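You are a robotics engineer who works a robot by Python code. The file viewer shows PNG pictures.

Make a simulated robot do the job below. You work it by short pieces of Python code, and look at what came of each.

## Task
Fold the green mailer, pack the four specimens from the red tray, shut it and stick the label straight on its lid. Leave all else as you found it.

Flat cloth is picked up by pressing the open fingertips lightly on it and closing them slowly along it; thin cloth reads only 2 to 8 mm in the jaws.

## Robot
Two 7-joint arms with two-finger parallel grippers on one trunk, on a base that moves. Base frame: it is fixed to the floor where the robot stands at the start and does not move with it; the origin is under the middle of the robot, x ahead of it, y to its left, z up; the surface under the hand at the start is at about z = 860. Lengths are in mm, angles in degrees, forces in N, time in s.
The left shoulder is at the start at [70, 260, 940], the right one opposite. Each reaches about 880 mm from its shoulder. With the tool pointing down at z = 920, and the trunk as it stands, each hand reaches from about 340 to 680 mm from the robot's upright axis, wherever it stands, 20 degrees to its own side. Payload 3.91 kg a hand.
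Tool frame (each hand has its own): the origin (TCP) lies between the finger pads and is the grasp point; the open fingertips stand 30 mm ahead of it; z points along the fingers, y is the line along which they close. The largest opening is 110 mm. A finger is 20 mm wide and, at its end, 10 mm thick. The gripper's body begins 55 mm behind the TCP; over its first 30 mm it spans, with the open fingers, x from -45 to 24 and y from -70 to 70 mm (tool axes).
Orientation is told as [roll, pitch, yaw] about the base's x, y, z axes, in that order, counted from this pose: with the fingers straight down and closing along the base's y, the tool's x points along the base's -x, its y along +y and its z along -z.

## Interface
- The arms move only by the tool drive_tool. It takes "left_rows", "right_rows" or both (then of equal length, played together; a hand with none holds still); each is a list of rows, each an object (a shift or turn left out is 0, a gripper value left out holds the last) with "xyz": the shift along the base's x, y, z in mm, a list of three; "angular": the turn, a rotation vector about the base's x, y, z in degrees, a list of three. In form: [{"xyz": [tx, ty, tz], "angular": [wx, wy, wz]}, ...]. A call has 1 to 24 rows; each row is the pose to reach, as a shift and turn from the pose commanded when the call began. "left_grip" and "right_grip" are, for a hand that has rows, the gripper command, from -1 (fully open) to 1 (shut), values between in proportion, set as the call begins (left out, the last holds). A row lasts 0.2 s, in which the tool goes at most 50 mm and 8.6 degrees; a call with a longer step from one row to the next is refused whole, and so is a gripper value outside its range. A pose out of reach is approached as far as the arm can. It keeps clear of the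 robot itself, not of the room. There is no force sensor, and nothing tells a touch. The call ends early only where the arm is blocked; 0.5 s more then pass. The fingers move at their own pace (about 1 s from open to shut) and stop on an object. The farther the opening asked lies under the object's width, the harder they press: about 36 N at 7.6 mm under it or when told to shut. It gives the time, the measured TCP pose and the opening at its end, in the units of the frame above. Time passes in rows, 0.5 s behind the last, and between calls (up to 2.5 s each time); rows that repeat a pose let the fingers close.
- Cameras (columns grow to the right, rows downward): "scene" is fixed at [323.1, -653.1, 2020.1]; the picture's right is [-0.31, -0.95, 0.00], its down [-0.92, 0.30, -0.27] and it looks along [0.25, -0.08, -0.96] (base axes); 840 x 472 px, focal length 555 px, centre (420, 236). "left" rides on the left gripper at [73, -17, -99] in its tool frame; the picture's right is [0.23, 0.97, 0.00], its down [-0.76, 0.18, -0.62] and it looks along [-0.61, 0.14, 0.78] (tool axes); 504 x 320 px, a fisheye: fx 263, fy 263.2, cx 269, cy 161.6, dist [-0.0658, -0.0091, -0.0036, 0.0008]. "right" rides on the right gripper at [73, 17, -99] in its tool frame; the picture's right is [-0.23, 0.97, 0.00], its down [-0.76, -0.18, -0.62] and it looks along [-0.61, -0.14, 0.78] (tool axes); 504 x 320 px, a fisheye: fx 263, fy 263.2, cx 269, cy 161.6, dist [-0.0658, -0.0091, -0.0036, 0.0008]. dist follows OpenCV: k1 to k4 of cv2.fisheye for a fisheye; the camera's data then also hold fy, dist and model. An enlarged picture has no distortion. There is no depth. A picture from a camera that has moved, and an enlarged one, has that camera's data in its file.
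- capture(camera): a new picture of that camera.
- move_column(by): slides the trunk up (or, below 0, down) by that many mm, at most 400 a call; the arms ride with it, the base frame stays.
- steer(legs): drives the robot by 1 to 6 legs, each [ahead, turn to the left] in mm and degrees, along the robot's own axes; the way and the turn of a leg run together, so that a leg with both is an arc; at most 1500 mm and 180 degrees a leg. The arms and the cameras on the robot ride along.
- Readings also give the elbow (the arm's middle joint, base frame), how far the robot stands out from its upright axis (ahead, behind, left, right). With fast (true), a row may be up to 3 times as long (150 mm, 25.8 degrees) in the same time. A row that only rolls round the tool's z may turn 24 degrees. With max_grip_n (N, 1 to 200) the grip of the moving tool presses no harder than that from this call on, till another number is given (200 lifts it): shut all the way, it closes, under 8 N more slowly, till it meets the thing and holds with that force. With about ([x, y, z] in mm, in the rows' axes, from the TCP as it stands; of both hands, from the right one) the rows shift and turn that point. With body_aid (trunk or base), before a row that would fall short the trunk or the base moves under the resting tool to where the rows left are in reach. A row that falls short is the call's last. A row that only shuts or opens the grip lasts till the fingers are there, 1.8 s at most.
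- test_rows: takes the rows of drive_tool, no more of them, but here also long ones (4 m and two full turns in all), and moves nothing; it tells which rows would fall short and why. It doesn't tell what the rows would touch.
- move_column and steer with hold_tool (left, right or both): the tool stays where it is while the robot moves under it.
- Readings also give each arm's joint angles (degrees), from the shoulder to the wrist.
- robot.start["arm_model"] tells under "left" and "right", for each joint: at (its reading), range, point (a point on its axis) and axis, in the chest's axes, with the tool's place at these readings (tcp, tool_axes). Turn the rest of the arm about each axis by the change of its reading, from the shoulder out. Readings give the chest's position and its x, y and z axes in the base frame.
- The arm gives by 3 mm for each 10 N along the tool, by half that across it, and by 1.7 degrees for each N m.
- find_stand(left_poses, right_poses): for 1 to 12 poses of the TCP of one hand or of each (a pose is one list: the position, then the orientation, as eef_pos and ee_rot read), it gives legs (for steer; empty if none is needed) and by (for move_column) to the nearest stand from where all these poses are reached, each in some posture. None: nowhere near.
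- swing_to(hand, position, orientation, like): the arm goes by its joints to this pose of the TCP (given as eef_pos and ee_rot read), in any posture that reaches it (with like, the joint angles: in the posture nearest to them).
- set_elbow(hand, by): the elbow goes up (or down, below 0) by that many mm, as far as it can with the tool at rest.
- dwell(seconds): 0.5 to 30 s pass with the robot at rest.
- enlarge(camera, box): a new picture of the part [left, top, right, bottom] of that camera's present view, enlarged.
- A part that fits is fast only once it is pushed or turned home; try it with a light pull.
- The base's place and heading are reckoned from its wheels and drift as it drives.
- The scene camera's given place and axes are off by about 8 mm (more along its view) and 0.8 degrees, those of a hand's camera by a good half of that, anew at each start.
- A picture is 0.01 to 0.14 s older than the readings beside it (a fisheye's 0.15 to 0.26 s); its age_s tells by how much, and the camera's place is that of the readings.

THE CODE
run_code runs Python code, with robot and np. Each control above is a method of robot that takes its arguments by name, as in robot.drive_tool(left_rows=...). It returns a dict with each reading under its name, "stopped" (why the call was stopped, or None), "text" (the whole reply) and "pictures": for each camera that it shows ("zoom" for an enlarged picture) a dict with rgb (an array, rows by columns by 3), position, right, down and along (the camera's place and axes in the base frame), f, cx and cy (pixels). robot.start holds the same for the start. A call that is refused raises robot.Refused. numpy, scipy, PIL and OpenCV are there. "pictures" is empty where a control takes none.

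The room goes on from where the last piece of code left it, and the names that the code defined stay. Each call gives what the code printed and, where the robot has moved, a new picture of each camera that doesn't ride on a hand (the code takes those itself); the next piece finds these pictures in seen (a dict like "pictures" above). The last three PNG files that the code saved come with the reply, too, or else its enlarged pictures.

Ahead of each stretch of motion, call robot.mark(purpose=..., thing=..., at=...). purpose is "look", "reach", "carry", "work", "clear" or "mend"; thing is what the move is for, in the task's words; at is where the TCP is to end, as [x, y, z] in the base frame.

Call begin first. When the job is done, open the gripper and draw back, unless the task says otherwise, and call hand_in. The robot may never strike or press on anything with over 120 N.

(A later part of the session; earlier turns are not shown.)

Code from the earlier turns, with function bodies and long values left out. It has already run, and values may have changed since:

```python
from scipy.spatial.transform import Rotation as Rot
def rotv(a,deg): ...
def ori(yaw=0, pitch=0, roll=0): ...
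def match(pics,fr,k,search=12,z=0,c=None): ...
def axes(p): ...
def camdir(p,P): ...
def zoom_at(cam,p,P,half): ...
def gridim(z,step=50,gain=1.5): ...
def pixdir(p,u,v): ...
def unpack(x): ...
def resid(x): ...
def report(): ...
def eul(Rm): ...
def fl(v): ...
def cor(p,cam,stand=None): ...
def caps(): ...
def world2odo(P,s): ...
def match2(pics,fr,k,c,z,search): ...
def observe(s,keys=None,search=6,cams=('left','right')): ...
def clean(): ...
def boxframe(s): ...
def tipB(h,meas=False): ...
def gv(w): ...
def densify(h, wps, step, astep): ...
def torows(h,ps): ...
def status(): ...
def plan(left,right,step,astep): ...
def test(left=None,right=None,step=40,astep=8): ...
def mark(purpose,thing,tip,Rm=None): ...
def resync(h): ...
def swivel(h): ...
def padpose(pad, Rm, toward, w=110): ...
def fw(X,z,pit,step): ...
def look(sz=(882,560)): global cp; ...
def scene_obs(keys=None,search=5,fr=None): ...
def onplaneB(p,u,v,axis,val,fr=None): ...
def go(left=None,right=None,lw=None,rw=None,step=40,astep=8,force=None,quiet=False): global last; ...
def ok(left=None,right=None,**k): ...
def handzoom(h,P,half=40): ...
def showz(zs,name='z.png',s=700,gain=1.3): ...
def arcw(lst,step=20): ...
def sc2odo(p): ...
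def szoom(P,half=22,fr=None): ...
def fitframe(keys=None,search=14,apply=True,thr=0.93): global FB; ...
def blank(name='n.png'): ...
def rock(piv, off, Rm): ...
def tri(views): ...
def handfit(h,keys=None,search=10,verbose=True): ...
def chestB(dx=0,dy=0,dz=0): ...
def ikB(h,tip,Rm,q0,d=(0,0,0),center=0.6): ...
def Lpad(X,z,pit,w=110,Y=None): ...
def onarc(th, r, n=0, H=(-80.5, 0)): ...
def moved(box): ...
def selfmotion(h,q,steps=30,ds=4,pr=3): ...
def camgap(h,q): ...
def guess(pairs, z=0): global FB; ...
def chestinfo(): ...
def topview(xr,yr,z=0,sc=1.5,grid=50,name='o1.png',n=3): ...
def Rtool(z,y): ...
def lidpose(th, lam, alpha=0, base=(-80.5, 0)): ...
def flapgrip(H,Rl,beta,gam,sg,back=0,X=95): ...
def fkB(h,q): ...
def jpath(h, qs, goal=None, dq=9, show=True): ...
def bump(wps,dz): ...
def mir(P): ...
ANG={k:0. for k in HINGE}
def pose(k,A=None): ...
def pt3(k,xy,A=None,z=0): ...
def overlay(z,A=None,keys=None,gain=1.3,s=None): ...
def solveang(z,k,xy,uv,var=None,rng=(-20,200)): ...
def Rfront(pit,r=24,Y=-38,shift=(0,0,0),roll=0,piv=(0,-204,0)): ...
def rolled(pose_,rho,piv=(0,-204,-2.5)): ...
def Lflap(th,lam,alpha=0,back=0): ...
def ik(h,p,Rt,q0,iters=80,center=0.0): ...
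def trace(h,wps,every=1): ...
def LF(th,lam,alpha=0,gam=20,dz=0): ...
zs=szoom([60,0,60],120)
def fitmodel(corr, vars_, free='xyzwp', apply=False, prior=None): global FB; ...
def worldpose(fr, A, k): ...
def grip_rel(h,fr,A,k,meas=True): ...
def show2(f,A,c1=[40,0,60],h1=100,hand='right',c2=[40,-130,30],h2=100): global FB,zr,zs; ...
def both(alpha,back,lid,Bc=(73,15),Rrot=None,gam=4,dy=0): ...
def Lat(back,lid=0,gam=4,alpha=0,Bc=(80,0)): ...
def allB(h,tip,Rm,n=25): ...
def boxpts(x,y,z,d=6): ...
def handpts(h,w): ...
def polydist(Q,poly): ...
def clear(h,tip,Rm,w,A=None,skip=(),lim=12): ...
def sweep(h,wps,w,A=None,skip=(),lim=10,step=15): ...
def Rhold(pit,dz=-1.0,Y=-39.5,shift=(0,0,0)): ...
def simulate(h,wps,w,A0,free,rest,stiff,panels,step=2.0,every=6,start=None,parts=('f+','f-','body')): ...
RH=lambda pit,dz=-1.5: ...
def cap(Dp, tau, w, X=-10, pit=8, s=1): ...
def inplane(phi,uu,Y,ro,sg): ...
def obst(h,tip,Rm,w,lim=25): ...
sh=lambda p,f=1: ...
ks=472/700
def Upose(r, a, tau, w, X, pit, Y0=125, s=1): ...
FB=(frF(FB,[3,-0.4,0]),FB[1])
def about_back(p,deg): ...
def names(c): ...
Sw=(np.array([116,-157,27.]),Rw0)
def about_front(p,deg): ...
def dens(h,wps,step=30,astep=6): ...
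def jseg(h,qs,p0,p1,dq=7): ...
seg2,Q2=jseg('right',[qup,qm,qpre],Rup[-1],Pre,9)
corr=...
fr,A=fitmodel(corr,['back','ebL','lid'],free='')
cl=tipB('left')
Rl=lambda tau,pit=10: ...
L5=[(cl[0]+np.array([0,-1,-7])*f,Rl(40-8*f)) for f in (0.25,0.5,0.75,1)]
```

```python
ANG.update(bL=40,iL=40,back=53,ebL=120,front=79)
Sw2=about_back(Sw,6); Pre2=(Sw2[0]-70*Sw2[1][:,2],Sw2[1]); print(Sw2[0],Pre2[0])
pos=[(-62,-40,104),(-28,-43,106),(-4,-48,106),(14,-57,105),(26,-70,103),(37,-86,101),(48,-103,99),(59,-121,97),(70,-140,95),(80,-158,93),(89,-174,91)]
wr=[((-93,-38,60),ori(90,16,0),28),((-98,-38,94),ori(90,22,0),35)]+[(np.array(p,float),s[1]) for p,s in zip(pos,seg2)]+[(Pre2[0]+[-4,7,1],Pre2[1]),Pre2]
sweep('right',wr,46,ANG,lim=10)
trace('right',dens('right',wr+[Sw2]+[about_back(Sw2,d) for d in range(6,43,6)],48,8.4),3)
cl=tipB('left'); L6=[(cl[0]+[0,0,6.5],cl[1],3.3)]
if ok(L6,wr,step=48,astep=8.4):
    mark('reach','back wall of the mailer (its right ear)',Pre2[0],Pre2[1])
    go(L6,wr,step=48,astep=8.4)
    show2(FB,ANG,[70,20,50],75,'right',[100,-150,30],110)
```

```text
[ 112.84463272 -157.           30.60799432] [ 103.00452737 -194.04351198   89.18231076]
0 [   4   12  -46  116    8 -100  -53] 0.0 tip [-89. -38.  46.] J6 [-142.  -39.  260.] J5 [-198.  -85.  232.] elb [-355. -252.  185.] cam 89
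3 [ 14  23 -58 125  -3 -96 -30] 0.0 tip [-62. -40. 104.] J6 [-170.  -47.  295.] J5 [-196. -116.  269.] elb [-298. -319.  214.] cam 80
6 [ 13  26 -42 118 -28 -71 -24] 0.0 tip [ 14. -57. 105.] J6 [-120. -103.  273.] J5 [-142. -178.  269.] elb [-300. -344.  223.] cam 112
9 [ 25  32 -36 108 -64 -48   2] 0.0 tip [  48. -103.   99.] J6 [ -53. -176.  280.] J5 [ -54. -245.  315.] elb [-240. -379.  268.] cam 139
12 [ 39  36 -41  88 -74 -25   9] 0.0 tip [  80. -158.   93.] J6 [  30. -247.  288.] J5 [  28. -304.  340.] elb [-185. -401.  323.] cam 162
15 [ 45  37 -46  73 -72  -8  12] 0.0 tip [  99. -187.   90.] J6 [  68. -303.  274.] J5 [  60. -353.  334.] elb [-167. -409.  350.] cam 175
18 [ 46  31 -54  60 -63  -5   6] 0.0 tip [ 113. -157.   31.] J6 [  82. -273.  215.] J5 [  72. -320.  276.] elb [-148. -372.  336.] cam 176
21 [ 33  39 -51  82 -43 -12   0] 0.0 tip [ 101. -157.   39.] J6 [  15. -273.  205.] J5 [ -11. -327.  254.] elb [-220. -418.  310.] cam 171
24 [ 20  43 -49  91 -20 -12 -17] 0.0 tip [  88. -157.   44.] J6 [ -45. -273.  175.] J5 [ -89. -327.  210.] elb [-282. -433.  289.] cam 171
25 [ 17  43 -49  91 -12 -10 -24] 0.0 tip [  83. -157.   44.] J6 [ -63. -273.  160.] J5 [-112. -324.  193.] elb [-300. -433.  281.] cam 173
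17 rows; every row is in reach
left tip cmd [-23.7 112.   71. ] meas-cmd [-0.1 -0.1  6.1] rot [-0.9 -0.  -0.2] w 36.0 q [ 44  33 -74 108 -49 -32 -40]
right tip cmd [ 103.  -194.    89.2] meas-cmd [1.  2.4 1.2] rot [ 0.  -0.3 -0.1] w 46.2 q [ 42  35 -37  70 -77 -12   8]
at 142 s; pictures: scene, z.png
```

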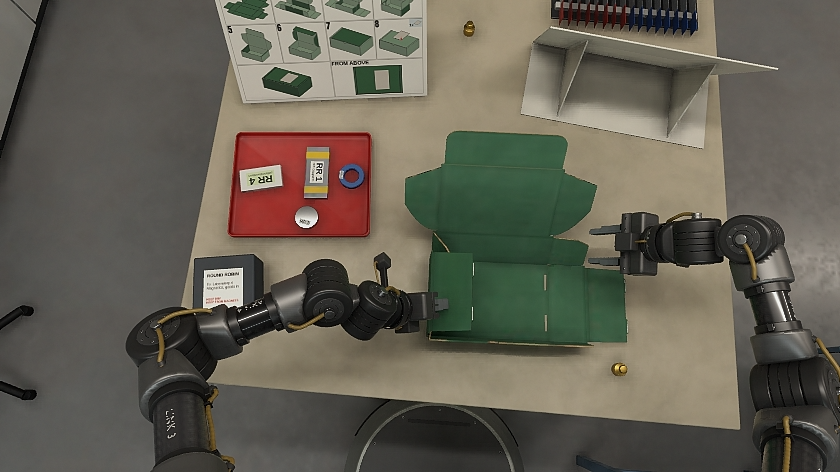

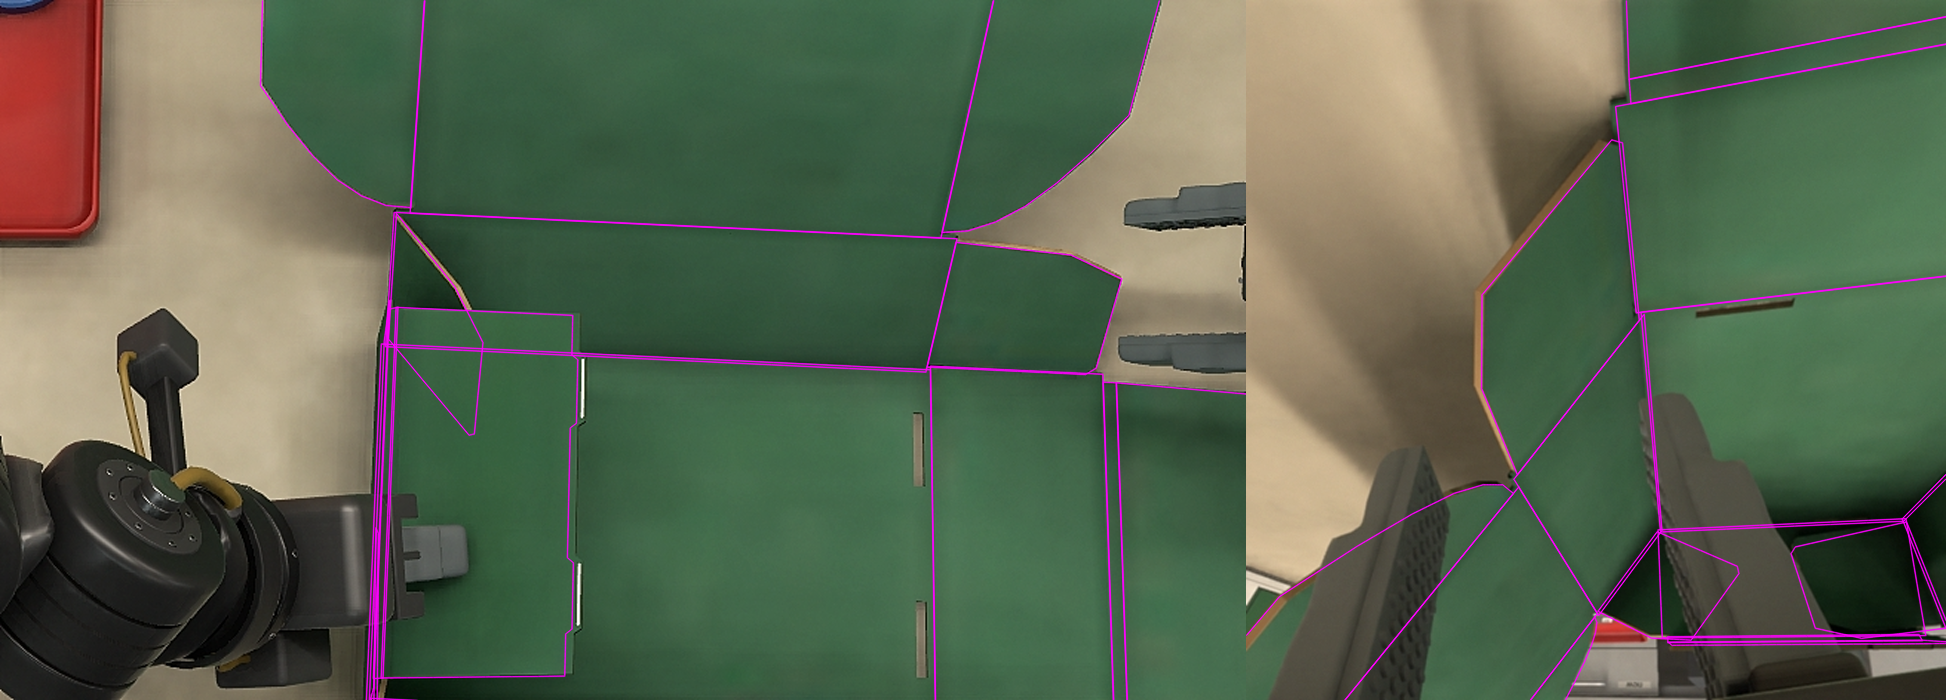

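```python
off=np.array([-0.8,-1.5,-0.8])
Sw3=(Sw2[0]+off,Sw2[1])
w1=[(Sw3[0]-25*Sw3[1][:,2],Sw3[1],25),(Sw3[0],Sw3[1],13)]
w2=[Sw3]+[about_back(Sw3,d) for d in (2,6,11,16,21,26,31,34,36)]
if ok(None,w1+w2):
    mark('reach','back wall of the mailer (its right ear)',Sw3[0],Sw3[1]); go(None,w1,quiet=True)
    mark('work','back wall of the mailer',w2[-1][0],w2[-1][1]); go(None,w2,rw=31)
    ANG.update(back=88,ebL=92,bL=43,iL=43)
    show2(FB,ANG,[40,20,50],75,'right',[60,-20,30],130)
```

```text
14 rows; every row is in reach
left tip cmd [-23.7 112.   71. ] meas-cmd [0.1 1.7 4.4] rot [-0.5 -0.1  0.2] w 36.0 q [ 44  32 -74 108 -49 -32 -40]
right tip cmd [  87.6 -158.5   42.7] meas-cmd [ 1.2 -0.7  1.5] rot [-0.1 -0.  -0.1] w 32.8 q [ 16  39 -39  90 -26 -14 -22]
at 146 s; pictures: scene, z.png
```

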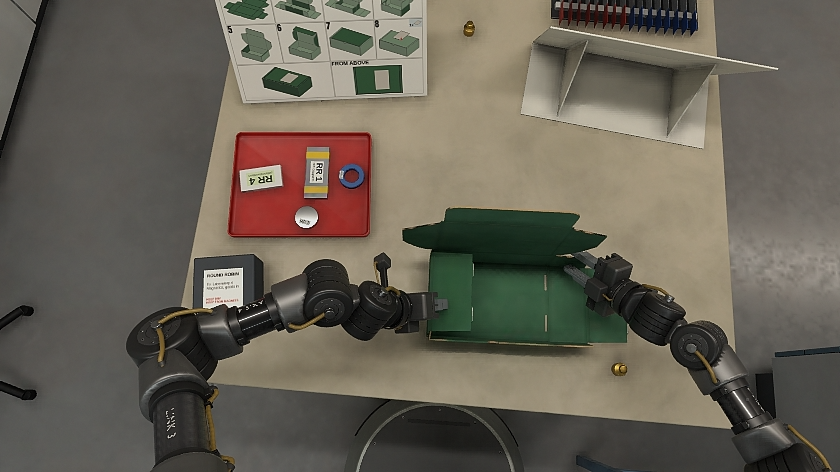

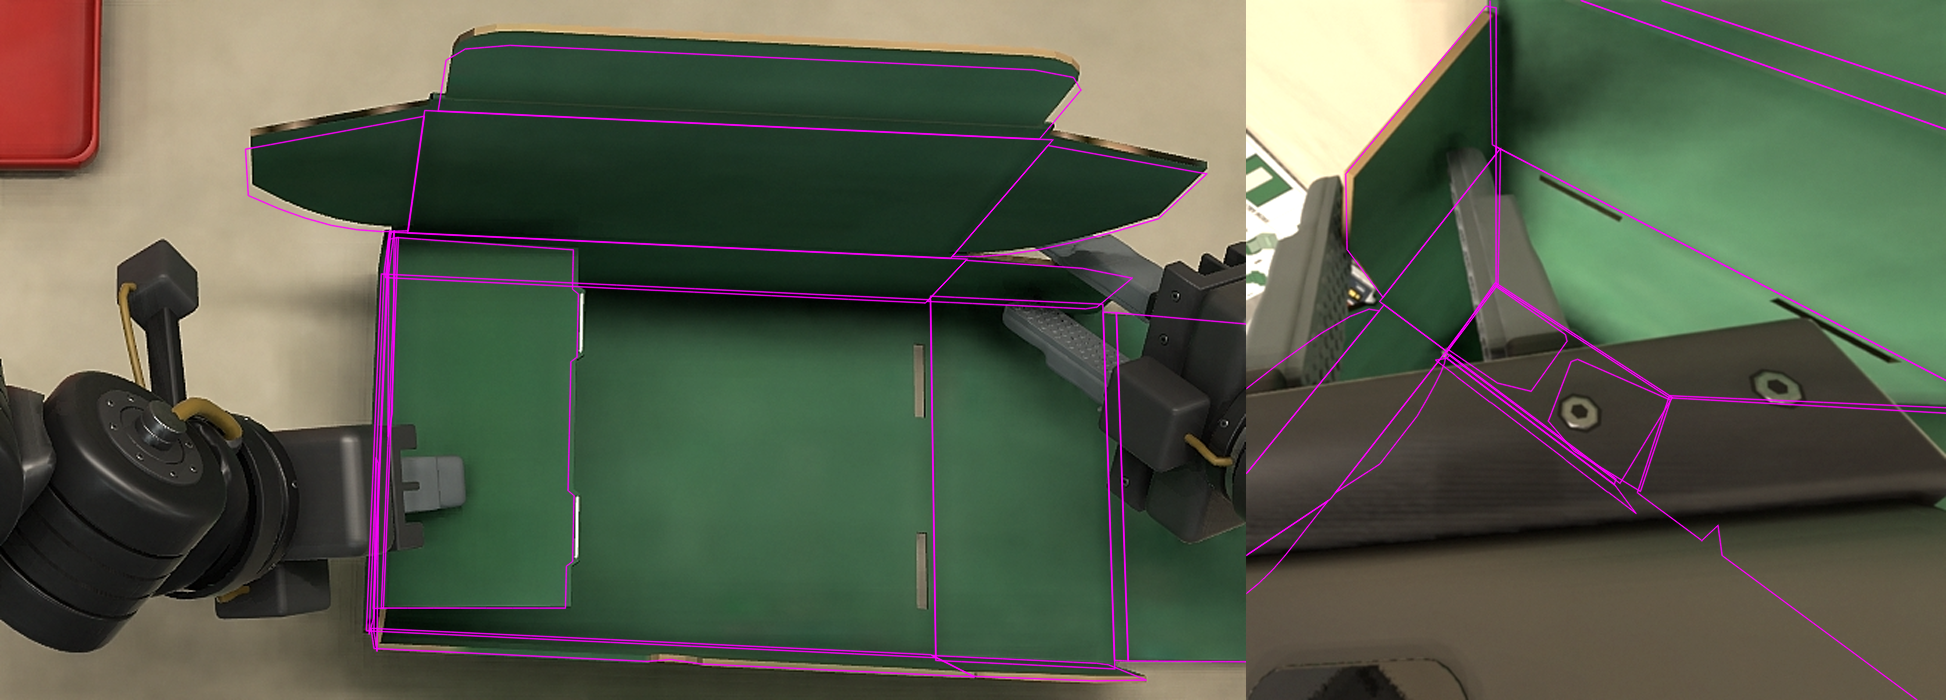

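```python
ANG.update(back=87,bL=41,iL=41,lid=-1)
show2(FB,ANG,[0,100,60],42,'left',[20,100,70],150)
```

```text
at 146 s; pictures: z.png
```

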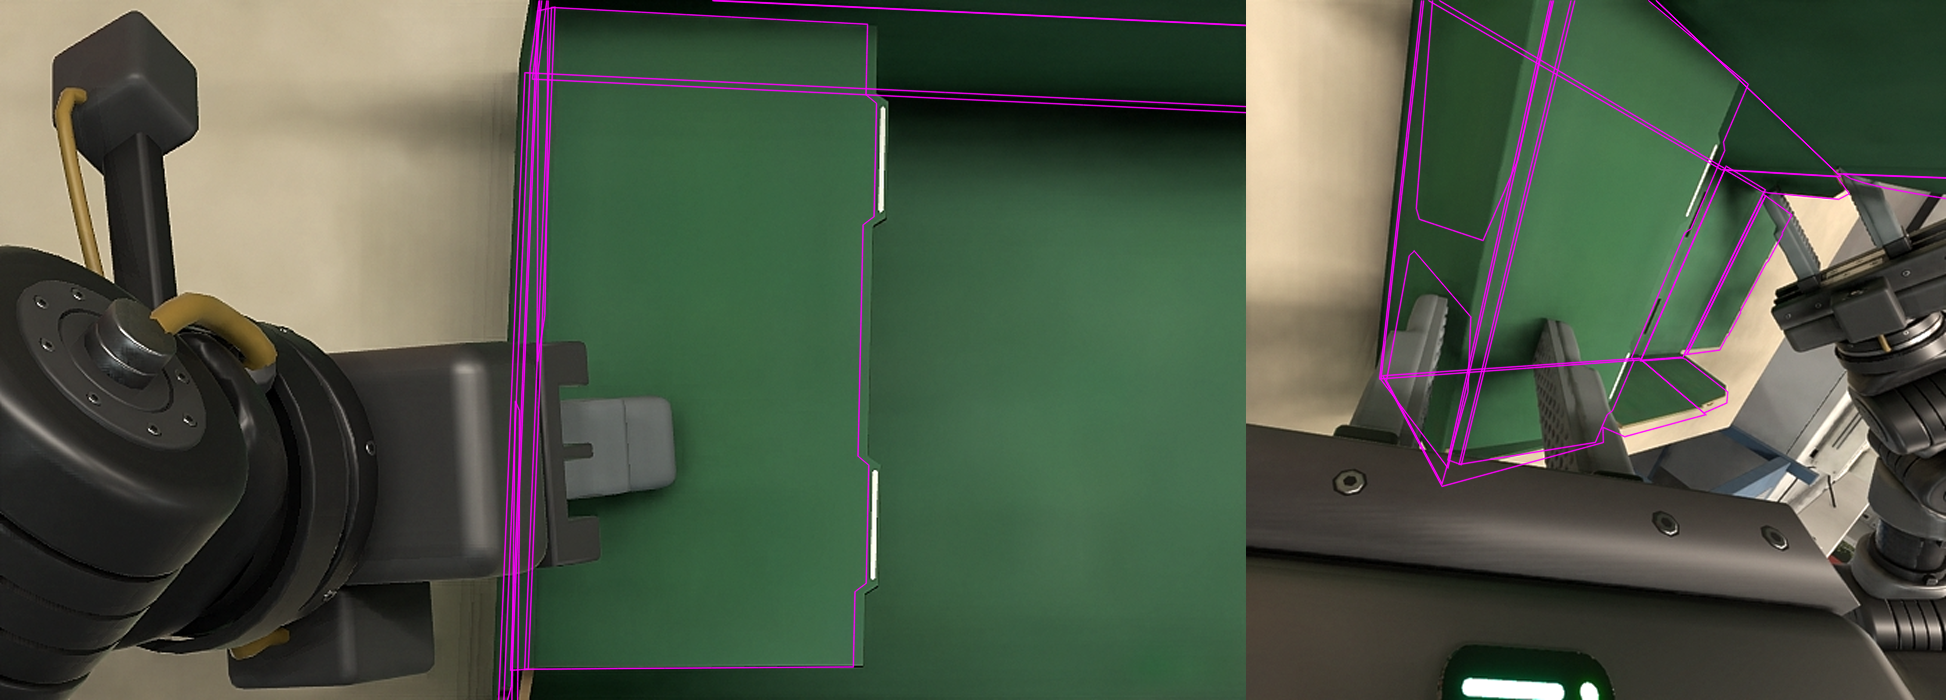

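```python
Xc=-23.7
def lerp(a,b,n):
    rv=Rot.from_matrix(b[1]@a[1].T).as_rotvec()
    return [(np.array(a[0],float)+(np.array(b[0],float)-np.array(a[0],float))*i/n,Rot.from_rotvec(rv*i/n).as_matrix()@a[1]) for i in range(1,n+1)]
P1=((Xc,112.5,61),Rl(22)); P2=((Xc,114.5,55),Rl(10)); P3=((Xc,115.5,45),Rl(2)); P4=((Xc,116,14),Rl(0))
cl=tipB('left'); full=lerp(cl,P1,4)+lerp(P1,P2,4)+lerp(P2,P3,2)+lerp(P3,P4,4)
trace('left',full,3)
if ok(full):
    mark('work','left inner wall of the mailer',P1[0],P1[1])
    go(full[:4],lw=31.5)
    ANG.update(bL=57,iL=57,front=82)
    show2(FB,ANG,[0,100,60],46,'left',[20,100,60],150)
```

```text
0 [ 45  31 -75 107 -52 -34 -38] 0.0 tip [-24. 112.  68.] J6 [-64. 218. 257.] J5 [-42. 276. 304.] elb [-137.  489.  322.] cam 154
3 [ 49  26 -79 105 -60 -39 -29] 0.0 tip [-24. 112.  61.] J6 [-64. 193. 262.] J5 [-33. 240. 315.] elb [-113.  460.  331.] cam 149
6 [ 56  20 -87 102 -70 -40 -17] 0.0 tip [-24. 114.  56.] J6 [-63. 162. 268.] J5 [-26. 192. 329.] elb [-80. 418. 353.] cam 146
9 [ 64  10 -99  95 -76 -37  -4] 0.0 tip [-24. 115.  45.] J6 [-62. 122. 262.] J5 [-27. 129. 330.] elb [-50. 355. 385.] cam 150
12 [  65    8 -106   92  -70  -35   -5] 0.0 tip [-24. 116.  22.] J6 [-62. 117. 238.] J5 [-29. 122. 308.] elb [-47. 341. 389.] cam 152
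13 [  65    7 -107   90  -68  -35   -6] 0.0 tip [-24. 116.  14.] J6 [-62. 115. 231.] J5 [-29. 120. 301.] elb [-47. 337. 388.] cam 152
14 rows; every row is in reach
left tip cmd [-23.7 112.5  61. ] meas-cmd [ 0.7 -1.   2.8] rot [-0.1 -0.5 -0. ] w 32.0 q [ 48  26 -78 106 -61 -40 -29]
right tip cmd [  87.6 -158.5   42.7] meas-cmd [ 1.2 -1.   1.9] rot [-0.1 -0.1 -0.2] w 32.1 q [ 16  39 -39  90 -26 -14 -22]
at 148 s; pictures: scene, z.png
```

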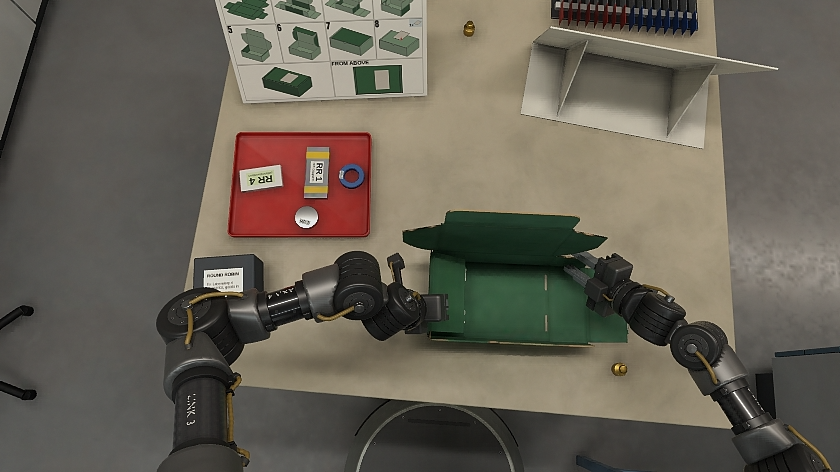

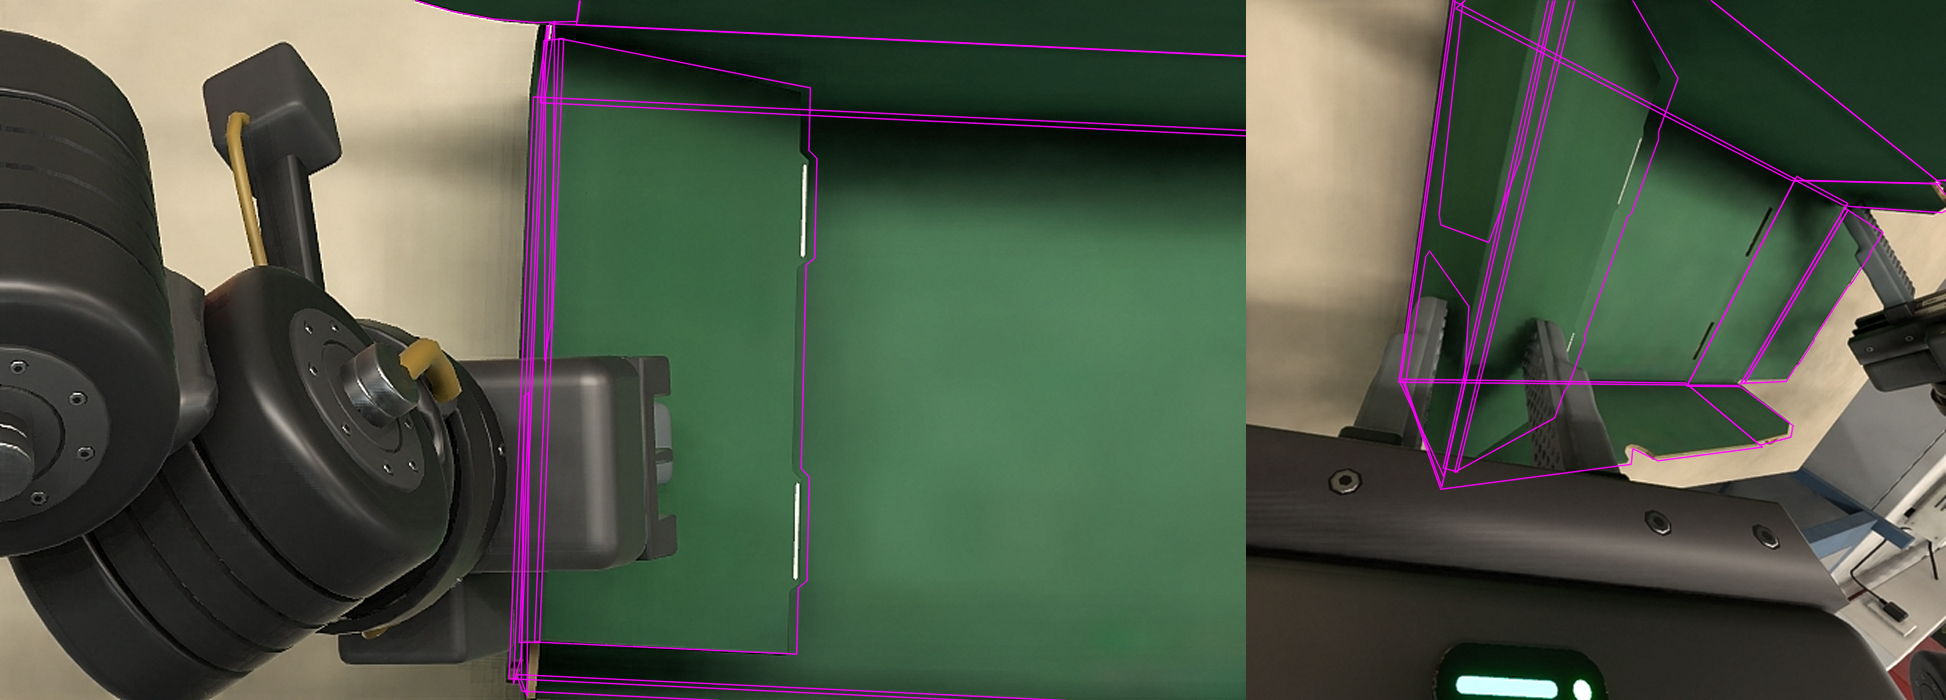

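```python
mark('work','left inner wall of the mailer',P3[0],P3[1])
go(full[4:10],lw=25)
ANG.update(bL=76,iL=76,front=82)
show2(FB,ANG,[0,40,60],60,'left',[0,100,50],150)
```

```text
left tip cmd [-23.7 115.5  45. ] meas-cmd [-0.9 -1.5  8.4] rot [-0.3 -0.5 -0.1] w 26.7 q [ 61  10 -93  96 -81 -40  -4]
right tip cmd [  87.6 -158.5   42.7] meas-cmd [ 0.1 -0.6  0.9] rot [ 0.2 -0.1 -0.1] w 31.8 q [ 16  39 -39  91 -26 -14 -22]
at 150 s; pictures: scene, z.png
```

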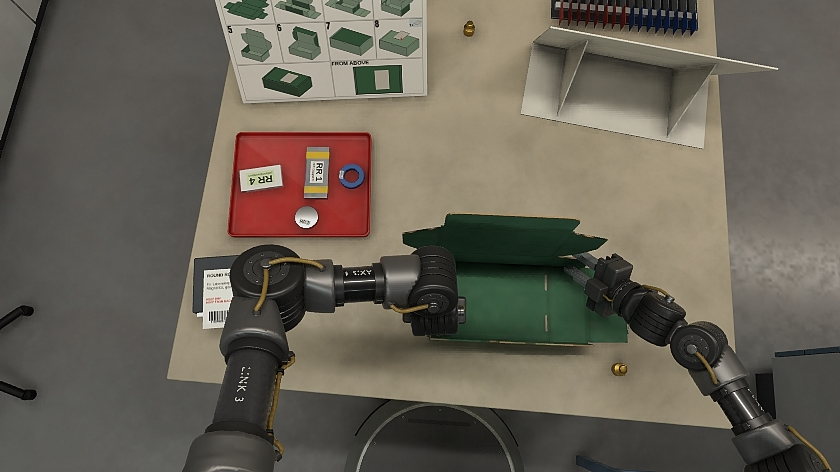

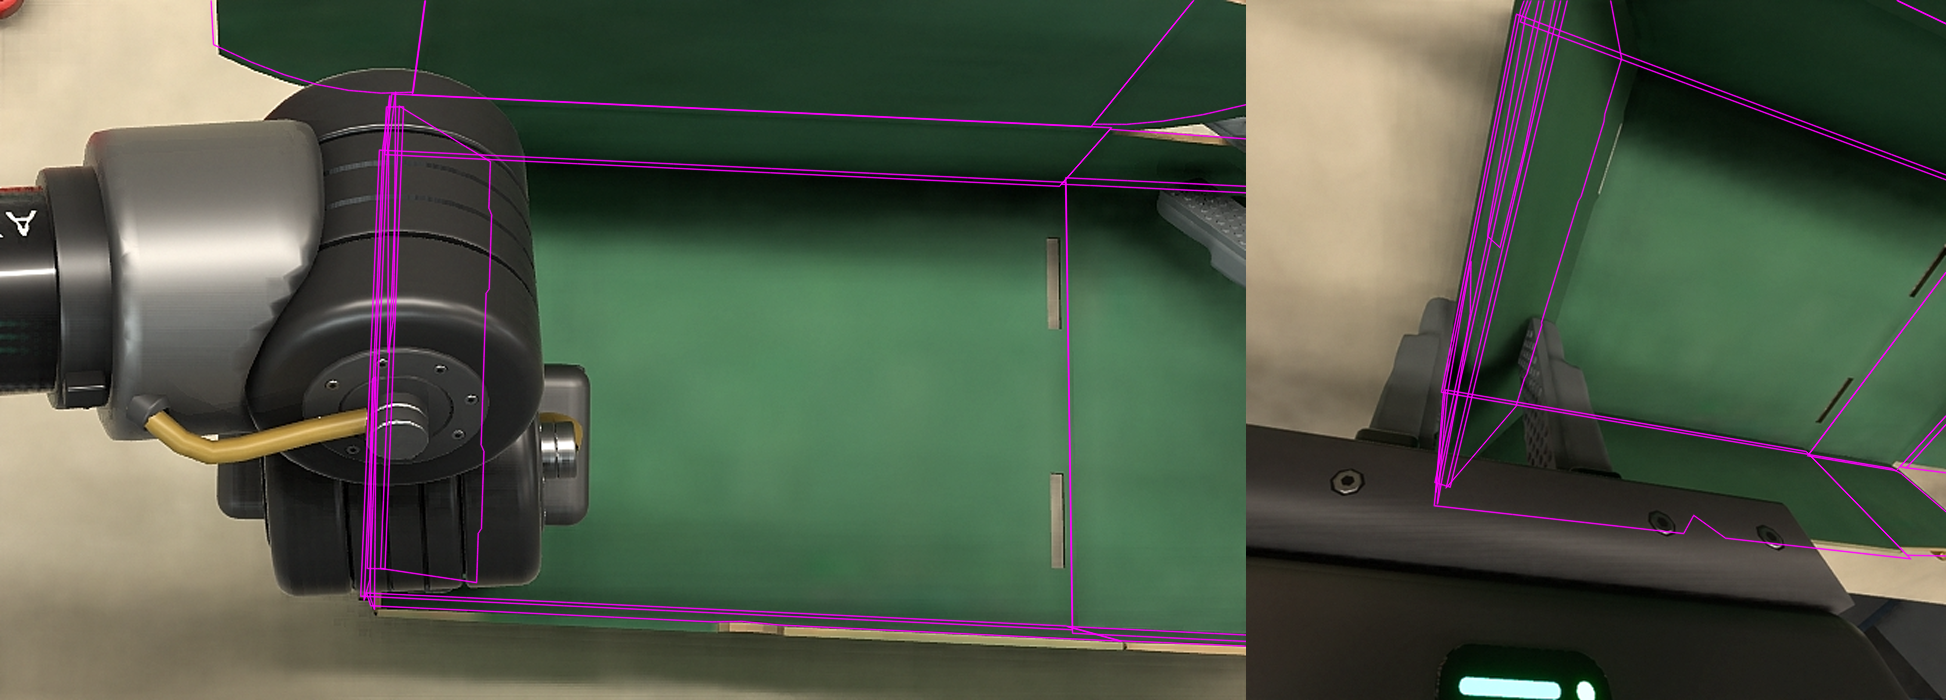

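```python
mark('work','left inner wall of the mailer',P4[0],P4[1])
go(lerp(P3,((Xc,116,34),Rl(1)),3))
ANG.update(bL=78,iL=78,front=83,back=89)
show2(FB,ANG,[-60,0,60],50,'left',[0,100,50],150)
```

```text
left tip cmd [-23.7 116.   34. ] meas-cmd [-0.7 -2.4  5. ] rot [-0.6 -0.1 -0.2] w 26.3 q [  63    9 -100   94  -75  -37   -4]
right tip cmd [  87.6 -158.5   42.7] meas-cmd [ 0.  -0.4  0.9] rot [ 0.1 -0.2  0. ] w 31.8 q [ 16  39 -39  90 -26 -14 -22]
at 152 s; pictures: scene, z.png
```

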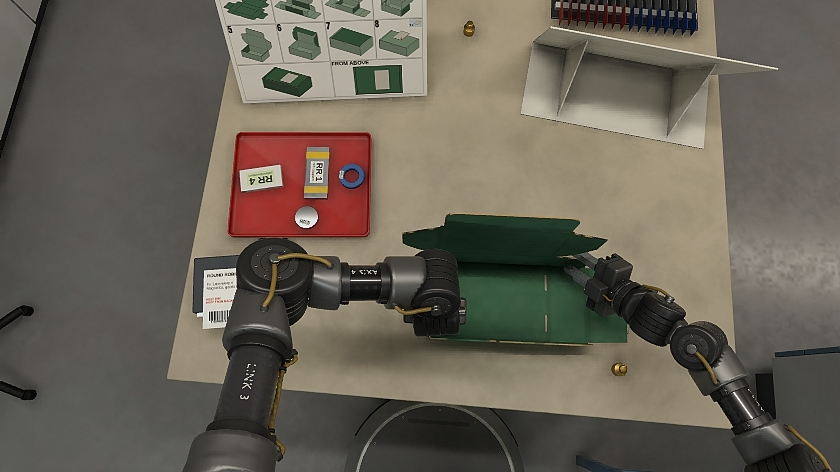

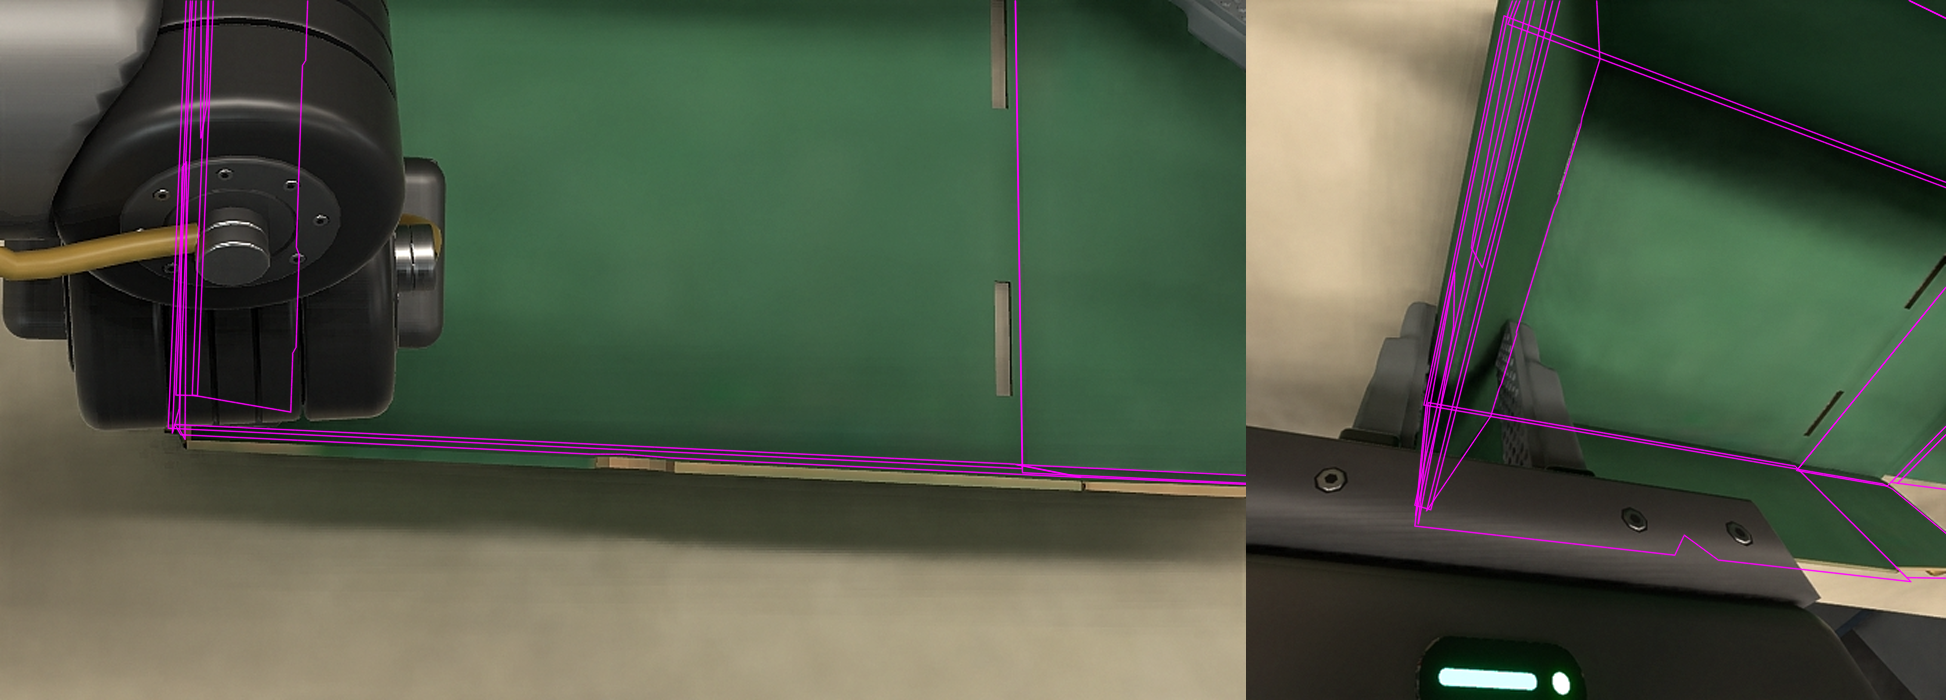

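```python
go(lerp(tipB('left'),((Xc,116.5,13),Rl(0)),3))
mark('work','left inner wall of the mailer (tabs into their slots)',(Xc,122,10),Rl(0))
go([((Xc,118.5,12.5),Rl(0)),((Xc,121.5,11),Rl(0)),((Xc,122.3,10),Rl(0)),((Xc,122.3,10),Rl(0))],lw=0)
ANG.update(bL=90,iL=90,front=85)
show2(FB,ANG,[-20,0,60],60,'left',[20,115,30],110)
```

```text
left tip cmd [-23.7 116.5  13. ] meas-cmd [-0.7 -2.1  2.4] rot [-0.2 -0.4  0.2] w 25.6 q [  64    8 -105   91  -70  -37   -6]
right tip cmd [  87.6 -158.5   42.7] meas-cmd [1.3 0.3 1.6] rot [ 0.1 -0.2 -0.1] w 31.8 q [ 16  39 -39  91 -26 -14 -22]
left tip cmd [-23.7 122.3  10. ] meas-cmd [-1.8 -1.4  2.2] rot [ 0.  -0.3 -0.2] w 8.6 q [  64    8 -106   91  -69  -37   -7]
right tip cmd [  87.6 -158.5   42.7] meas-cmd [ 1.2 -0.2  1.5] rot [ 0.1 -0.2 -0.1] w 31.8 q [ 16  39 -39  90 -26 -14 -22]
at 154 s; pictures: scene, z.png
```

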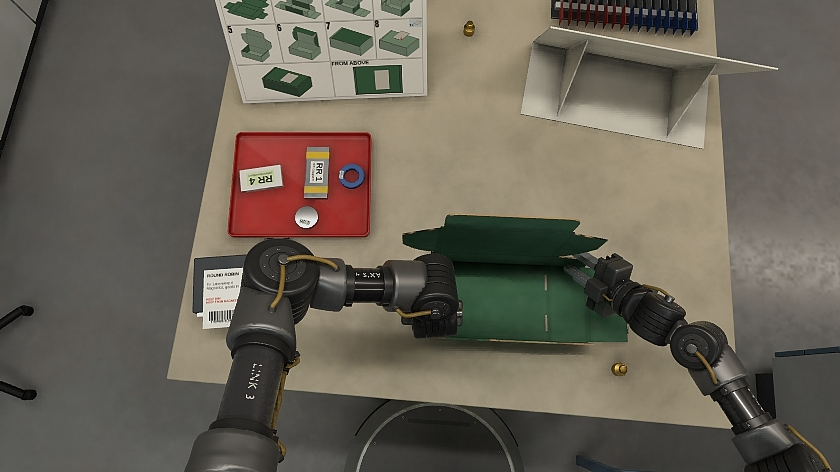

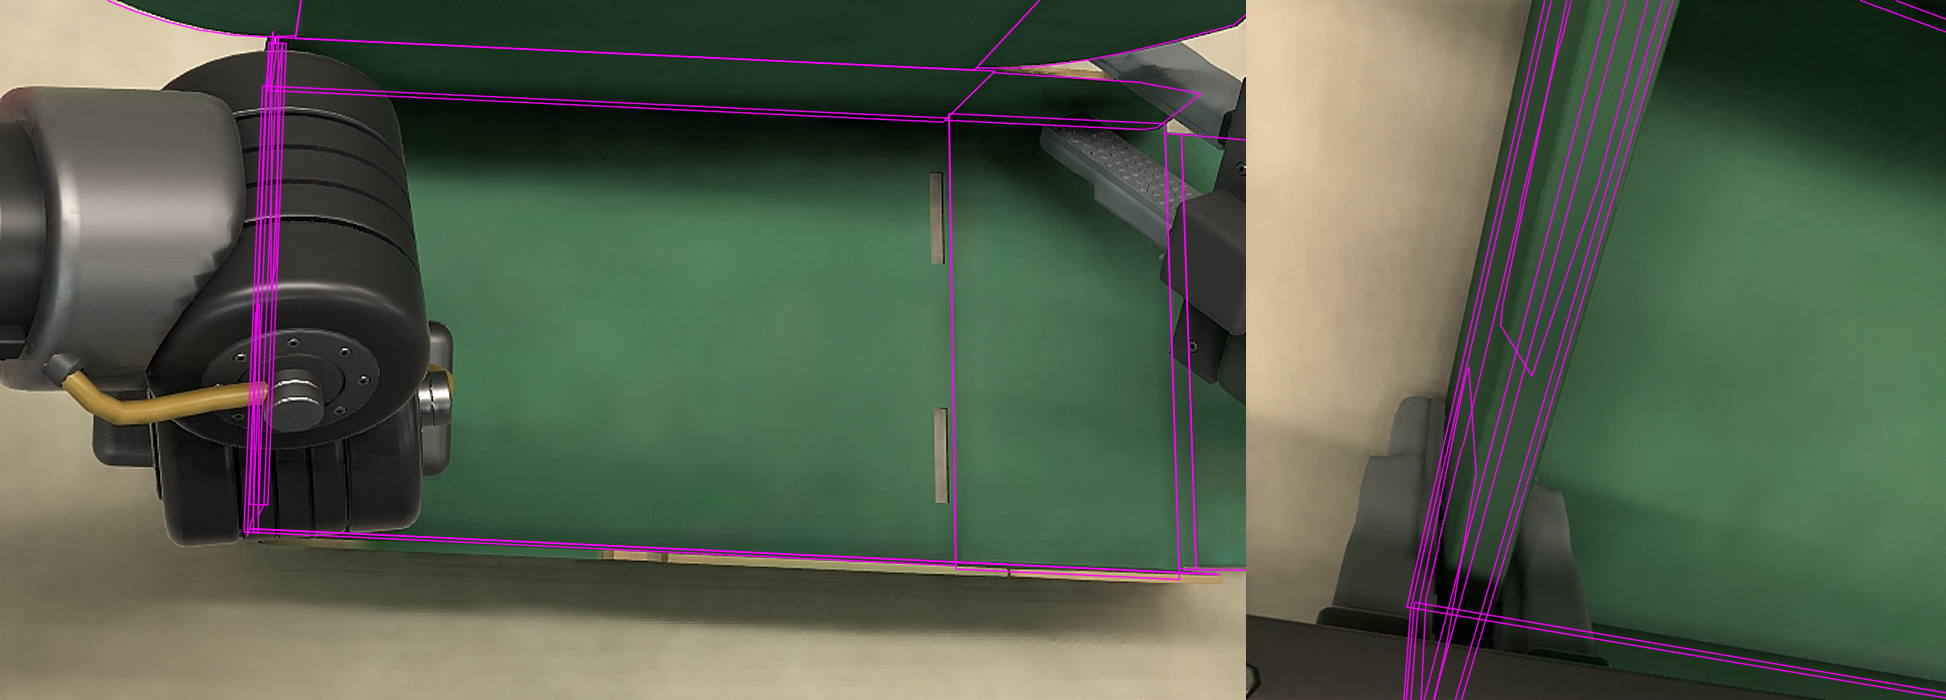

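```python
ANG.update(front=84,back=86,efL=90,ebL=90)
cur=tipB('right'); zc=cur[1][:,2]
Rs=ori(90,22,33)
w1=[(cur[0]-12*zc,cur[1],12),(cur[0]-40*zc+[0,-6,0],cur[1],30),((60,-212,84),ori(90,34,36),35)]
w2=[((92,-214,78),ori(90,26,35),35),((110,-196,60),Rs,30),((104,-170,40),Rs,30)]
w3=[(np.array(p,float),Rs,25) for p in ((80,-174,40),(54,-168,40),(34,-149,40),(25,-122,40),(31,-98,40),(45,-81,40),(54,-75,40))]
sweep('right',w1,44,ANG,lim=6); print('--')
def sweep2(h,start,wps,w,A,skip=(),lim=8,step=12):
    p0=start
    for wp_ in wps:
        n=max(1,int(np.linalg.norm(np.array(wp_[0])-np.array(p0[0]))/step))
        for p,Rm in lerp(p0,wp_,n):
            c=clear(h,p,Rm,w,A,skip,lim); c.update(obst(h,p,Rm,w,lim+8))
            if c: print('  ',p.round(),{k:float(v) for k,v in c.items()})
        p0=wp_
sweep2('right',w1[-1],w2,0,ANG); print('--'); sweep2('right',w2[-1],w3,0,ANG,skip=('ebR',))
simulate('right',w3,0,ANG,['ebR'],[0],[1],['ebR'],start=w2[-1][:2],parts=('f+','f-'))
trace('right',dens('right',w1+w2+w3),3)
```

```text
[  80. -165.   50.] {'f-:ebR': 3.4}
   [  75. -172.   55.] {'f-:ebR': 3.7}
--
   [ 107. -183.   50.] {'f+:ebR': 4.5}
   [ 104. -170.   40.] {'f+:ebR': 0.0, 'f-:ebR': 6.0, 'body:dR': 0.5}
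--
   tip [  80. -174.   40.] {'ebR': 0.0} gap 0.0
   tip [  54. -168.   40.] {'ebR': 0.0} gap 1000000000.0
   tip [  34. -149.   40.] {'ebR': 0.0} gap 1000000000.0
   tip [  25. -122.   40.] {'ebR': 0.0} gap 1000000000.0
   tip [ 31. -98.  40.] {'ebR': 0.0} gap 1000000000.0
   tip [ 45. -81.  40.] {'ebR': 0.0} gap 1000000000.0
   tip [ 54. -75.  40.] {'ebR': 0.0} gap 1000000000.0
0 [ 15  41 -38  93 -26 -14 -21] 0.0 tip [  80. -165.   50.] J6 [ -53. -281.  181.] J5 [ -97. -336.  214.] elb [-304. -428.  273.] cam 170
3 [ 12  46 -35  99 -29 -15 -11] 0.0 tip [  63. -192.   71.] J6 [ -69. -306.  206.] J5 [-111. -361.  241.] elb [-320. -454.  292.] cam 169
6 [ 14  48 -32 101 -37 -18  10] 0.0 tip [  60. -212.   84.] J6 [ -63. -319.  232.] J5 [-101. -376.  269.] elb [-315. -464.  303.] cam 168
9 [ 29  42 -38  85 -52 -13  11] 0.0 tip [ 101. -205.   69.] J6 [  12. -317.  236.] J5 [ -16. -371.  284.] elb [-239. -437.  312.] cam 171
12 [ 31  37 -42  80 -51 -16   9] 0.0 tip [ 104. -170.   40.] J6 [  22. -281.  211.] J5 [  -3. -337.  259.] elb [-222. -410.  299.] cam 169
15 [ 24  42 -41  92 -48 -19  13] 0.0 tip [  54. -168.   40.] J6 [ -28. -279.  211.] J5 [ -51. -338.  257.] elb [-261. -433.  295.] cam 167
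18 [ 21  41 -43  98 -46 -24  15] 0.0 tip [  30. -136.   40.] J6 [ -53. -247.  211.] J5 [ -72. -310.  252.] elb [-272. -426.  284.] cam 163
21 [ 25  34 -45  96 -46 -29  16] 0.0 tip [ 45. -81.  40.] J6 [ -37. -192.  211.] J5 [ -53. -259.  247.] elb [-246. -389.  268.] cam 159
22 [ 26  32 -46  94 -47 -29  16] 0.0 tip [ 54. -75.  40.] J6 [ -28. -186.  211.] J5 [ -44. -253.  247.] elb [-238. -382.  268.] cam 159
at 154 s; pictures: none, as the robot has not moved
```

```python
Rs=ori(90,20,40); Rs2=ori(90,24,32)
w2=[((95,-218,78),ori(90,26,39),35),((116,-200,60),Rs,30),((113,-174,38),Rs,30)]
w3=[((84,-174,38),Rs,25),((56,-169,38),Rs,25),((34,-150,39),ori(90,22,37),25),((24,-122,40),Rs2,25),((30,-97,40),Rs2,25),((44,-79,40),Rs2,22),((55,-72,40),Rs2,14)]
sweep2('right',w1[-1],w2,0,ANG); print('--'); sweep2('right',w2[-1],w3,0,ANG,skip=('ebR',))
simulate('right',w3,0,ANG,['ebR'],[0],[1],['ebR'],start=w2[-1][:2],parts=('f+','f-'),step=1.0)
t=test(None,w1+w2+w3)
```

```text
[ 113. -174.   38.] {'f+:ebR': 0.4}
--
   tip [  84. -174.   38.] {'ebR': 28.0} gap 3.8
   tip [  56. -169.   38.] {'ebR': 51.0} gap 3.5
   tip [  34. -150.   39.] {'ebR': 79.0} gap 3.7
   tip [  24. -122.   40.] {'ebR': 104.0} gap 3.6
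   tip [ 30. -97.  40.] {'ebR': 131.0} gap 3.6
   tip [ 44. -79.  40.] {'ebR': 154.0} gap 3.8
   tip [ 55. -72.  40.] {'ebR': 166.0} gap 3.8
25 rows; every row is in reach
at 154 s; pictures: scene
```

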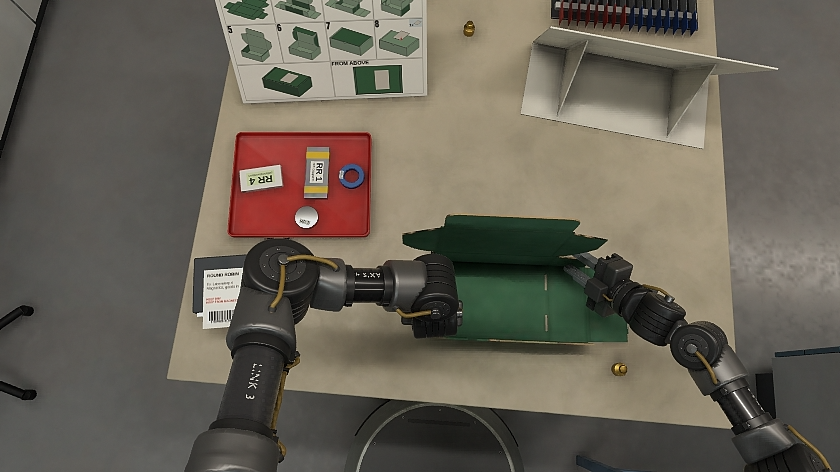

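```python
cl=tipB('left')
mark('clear','back wall of the mailer',w1[-1][0],w1[-1][1])
go([(cl[0]+[-1,-0.7,-4.5],cl[1],2.3)],w1,rw=44)
show2(FB,ANG,[20,-20,60],70,'right',[0,118,30],70); look()
```

```text
left tip cmd [-24.7 121.6   5.5] meas-cmd [-0.7 -0.7  6.7] rot [ 0.  -0.3 -0.2] w 8.6 q [  64    8 -106   91  -70  -37   -7]
right tip cmd [  60. -212.   84.] meas-cmd [-0.8  0.3 -0.2] rot [-0.3 -0.2  0.1] w 43.9 q [ 13  47 -32 101 -37 -18  10]
at 155 s; pictures: scene, z.png, l.png
```

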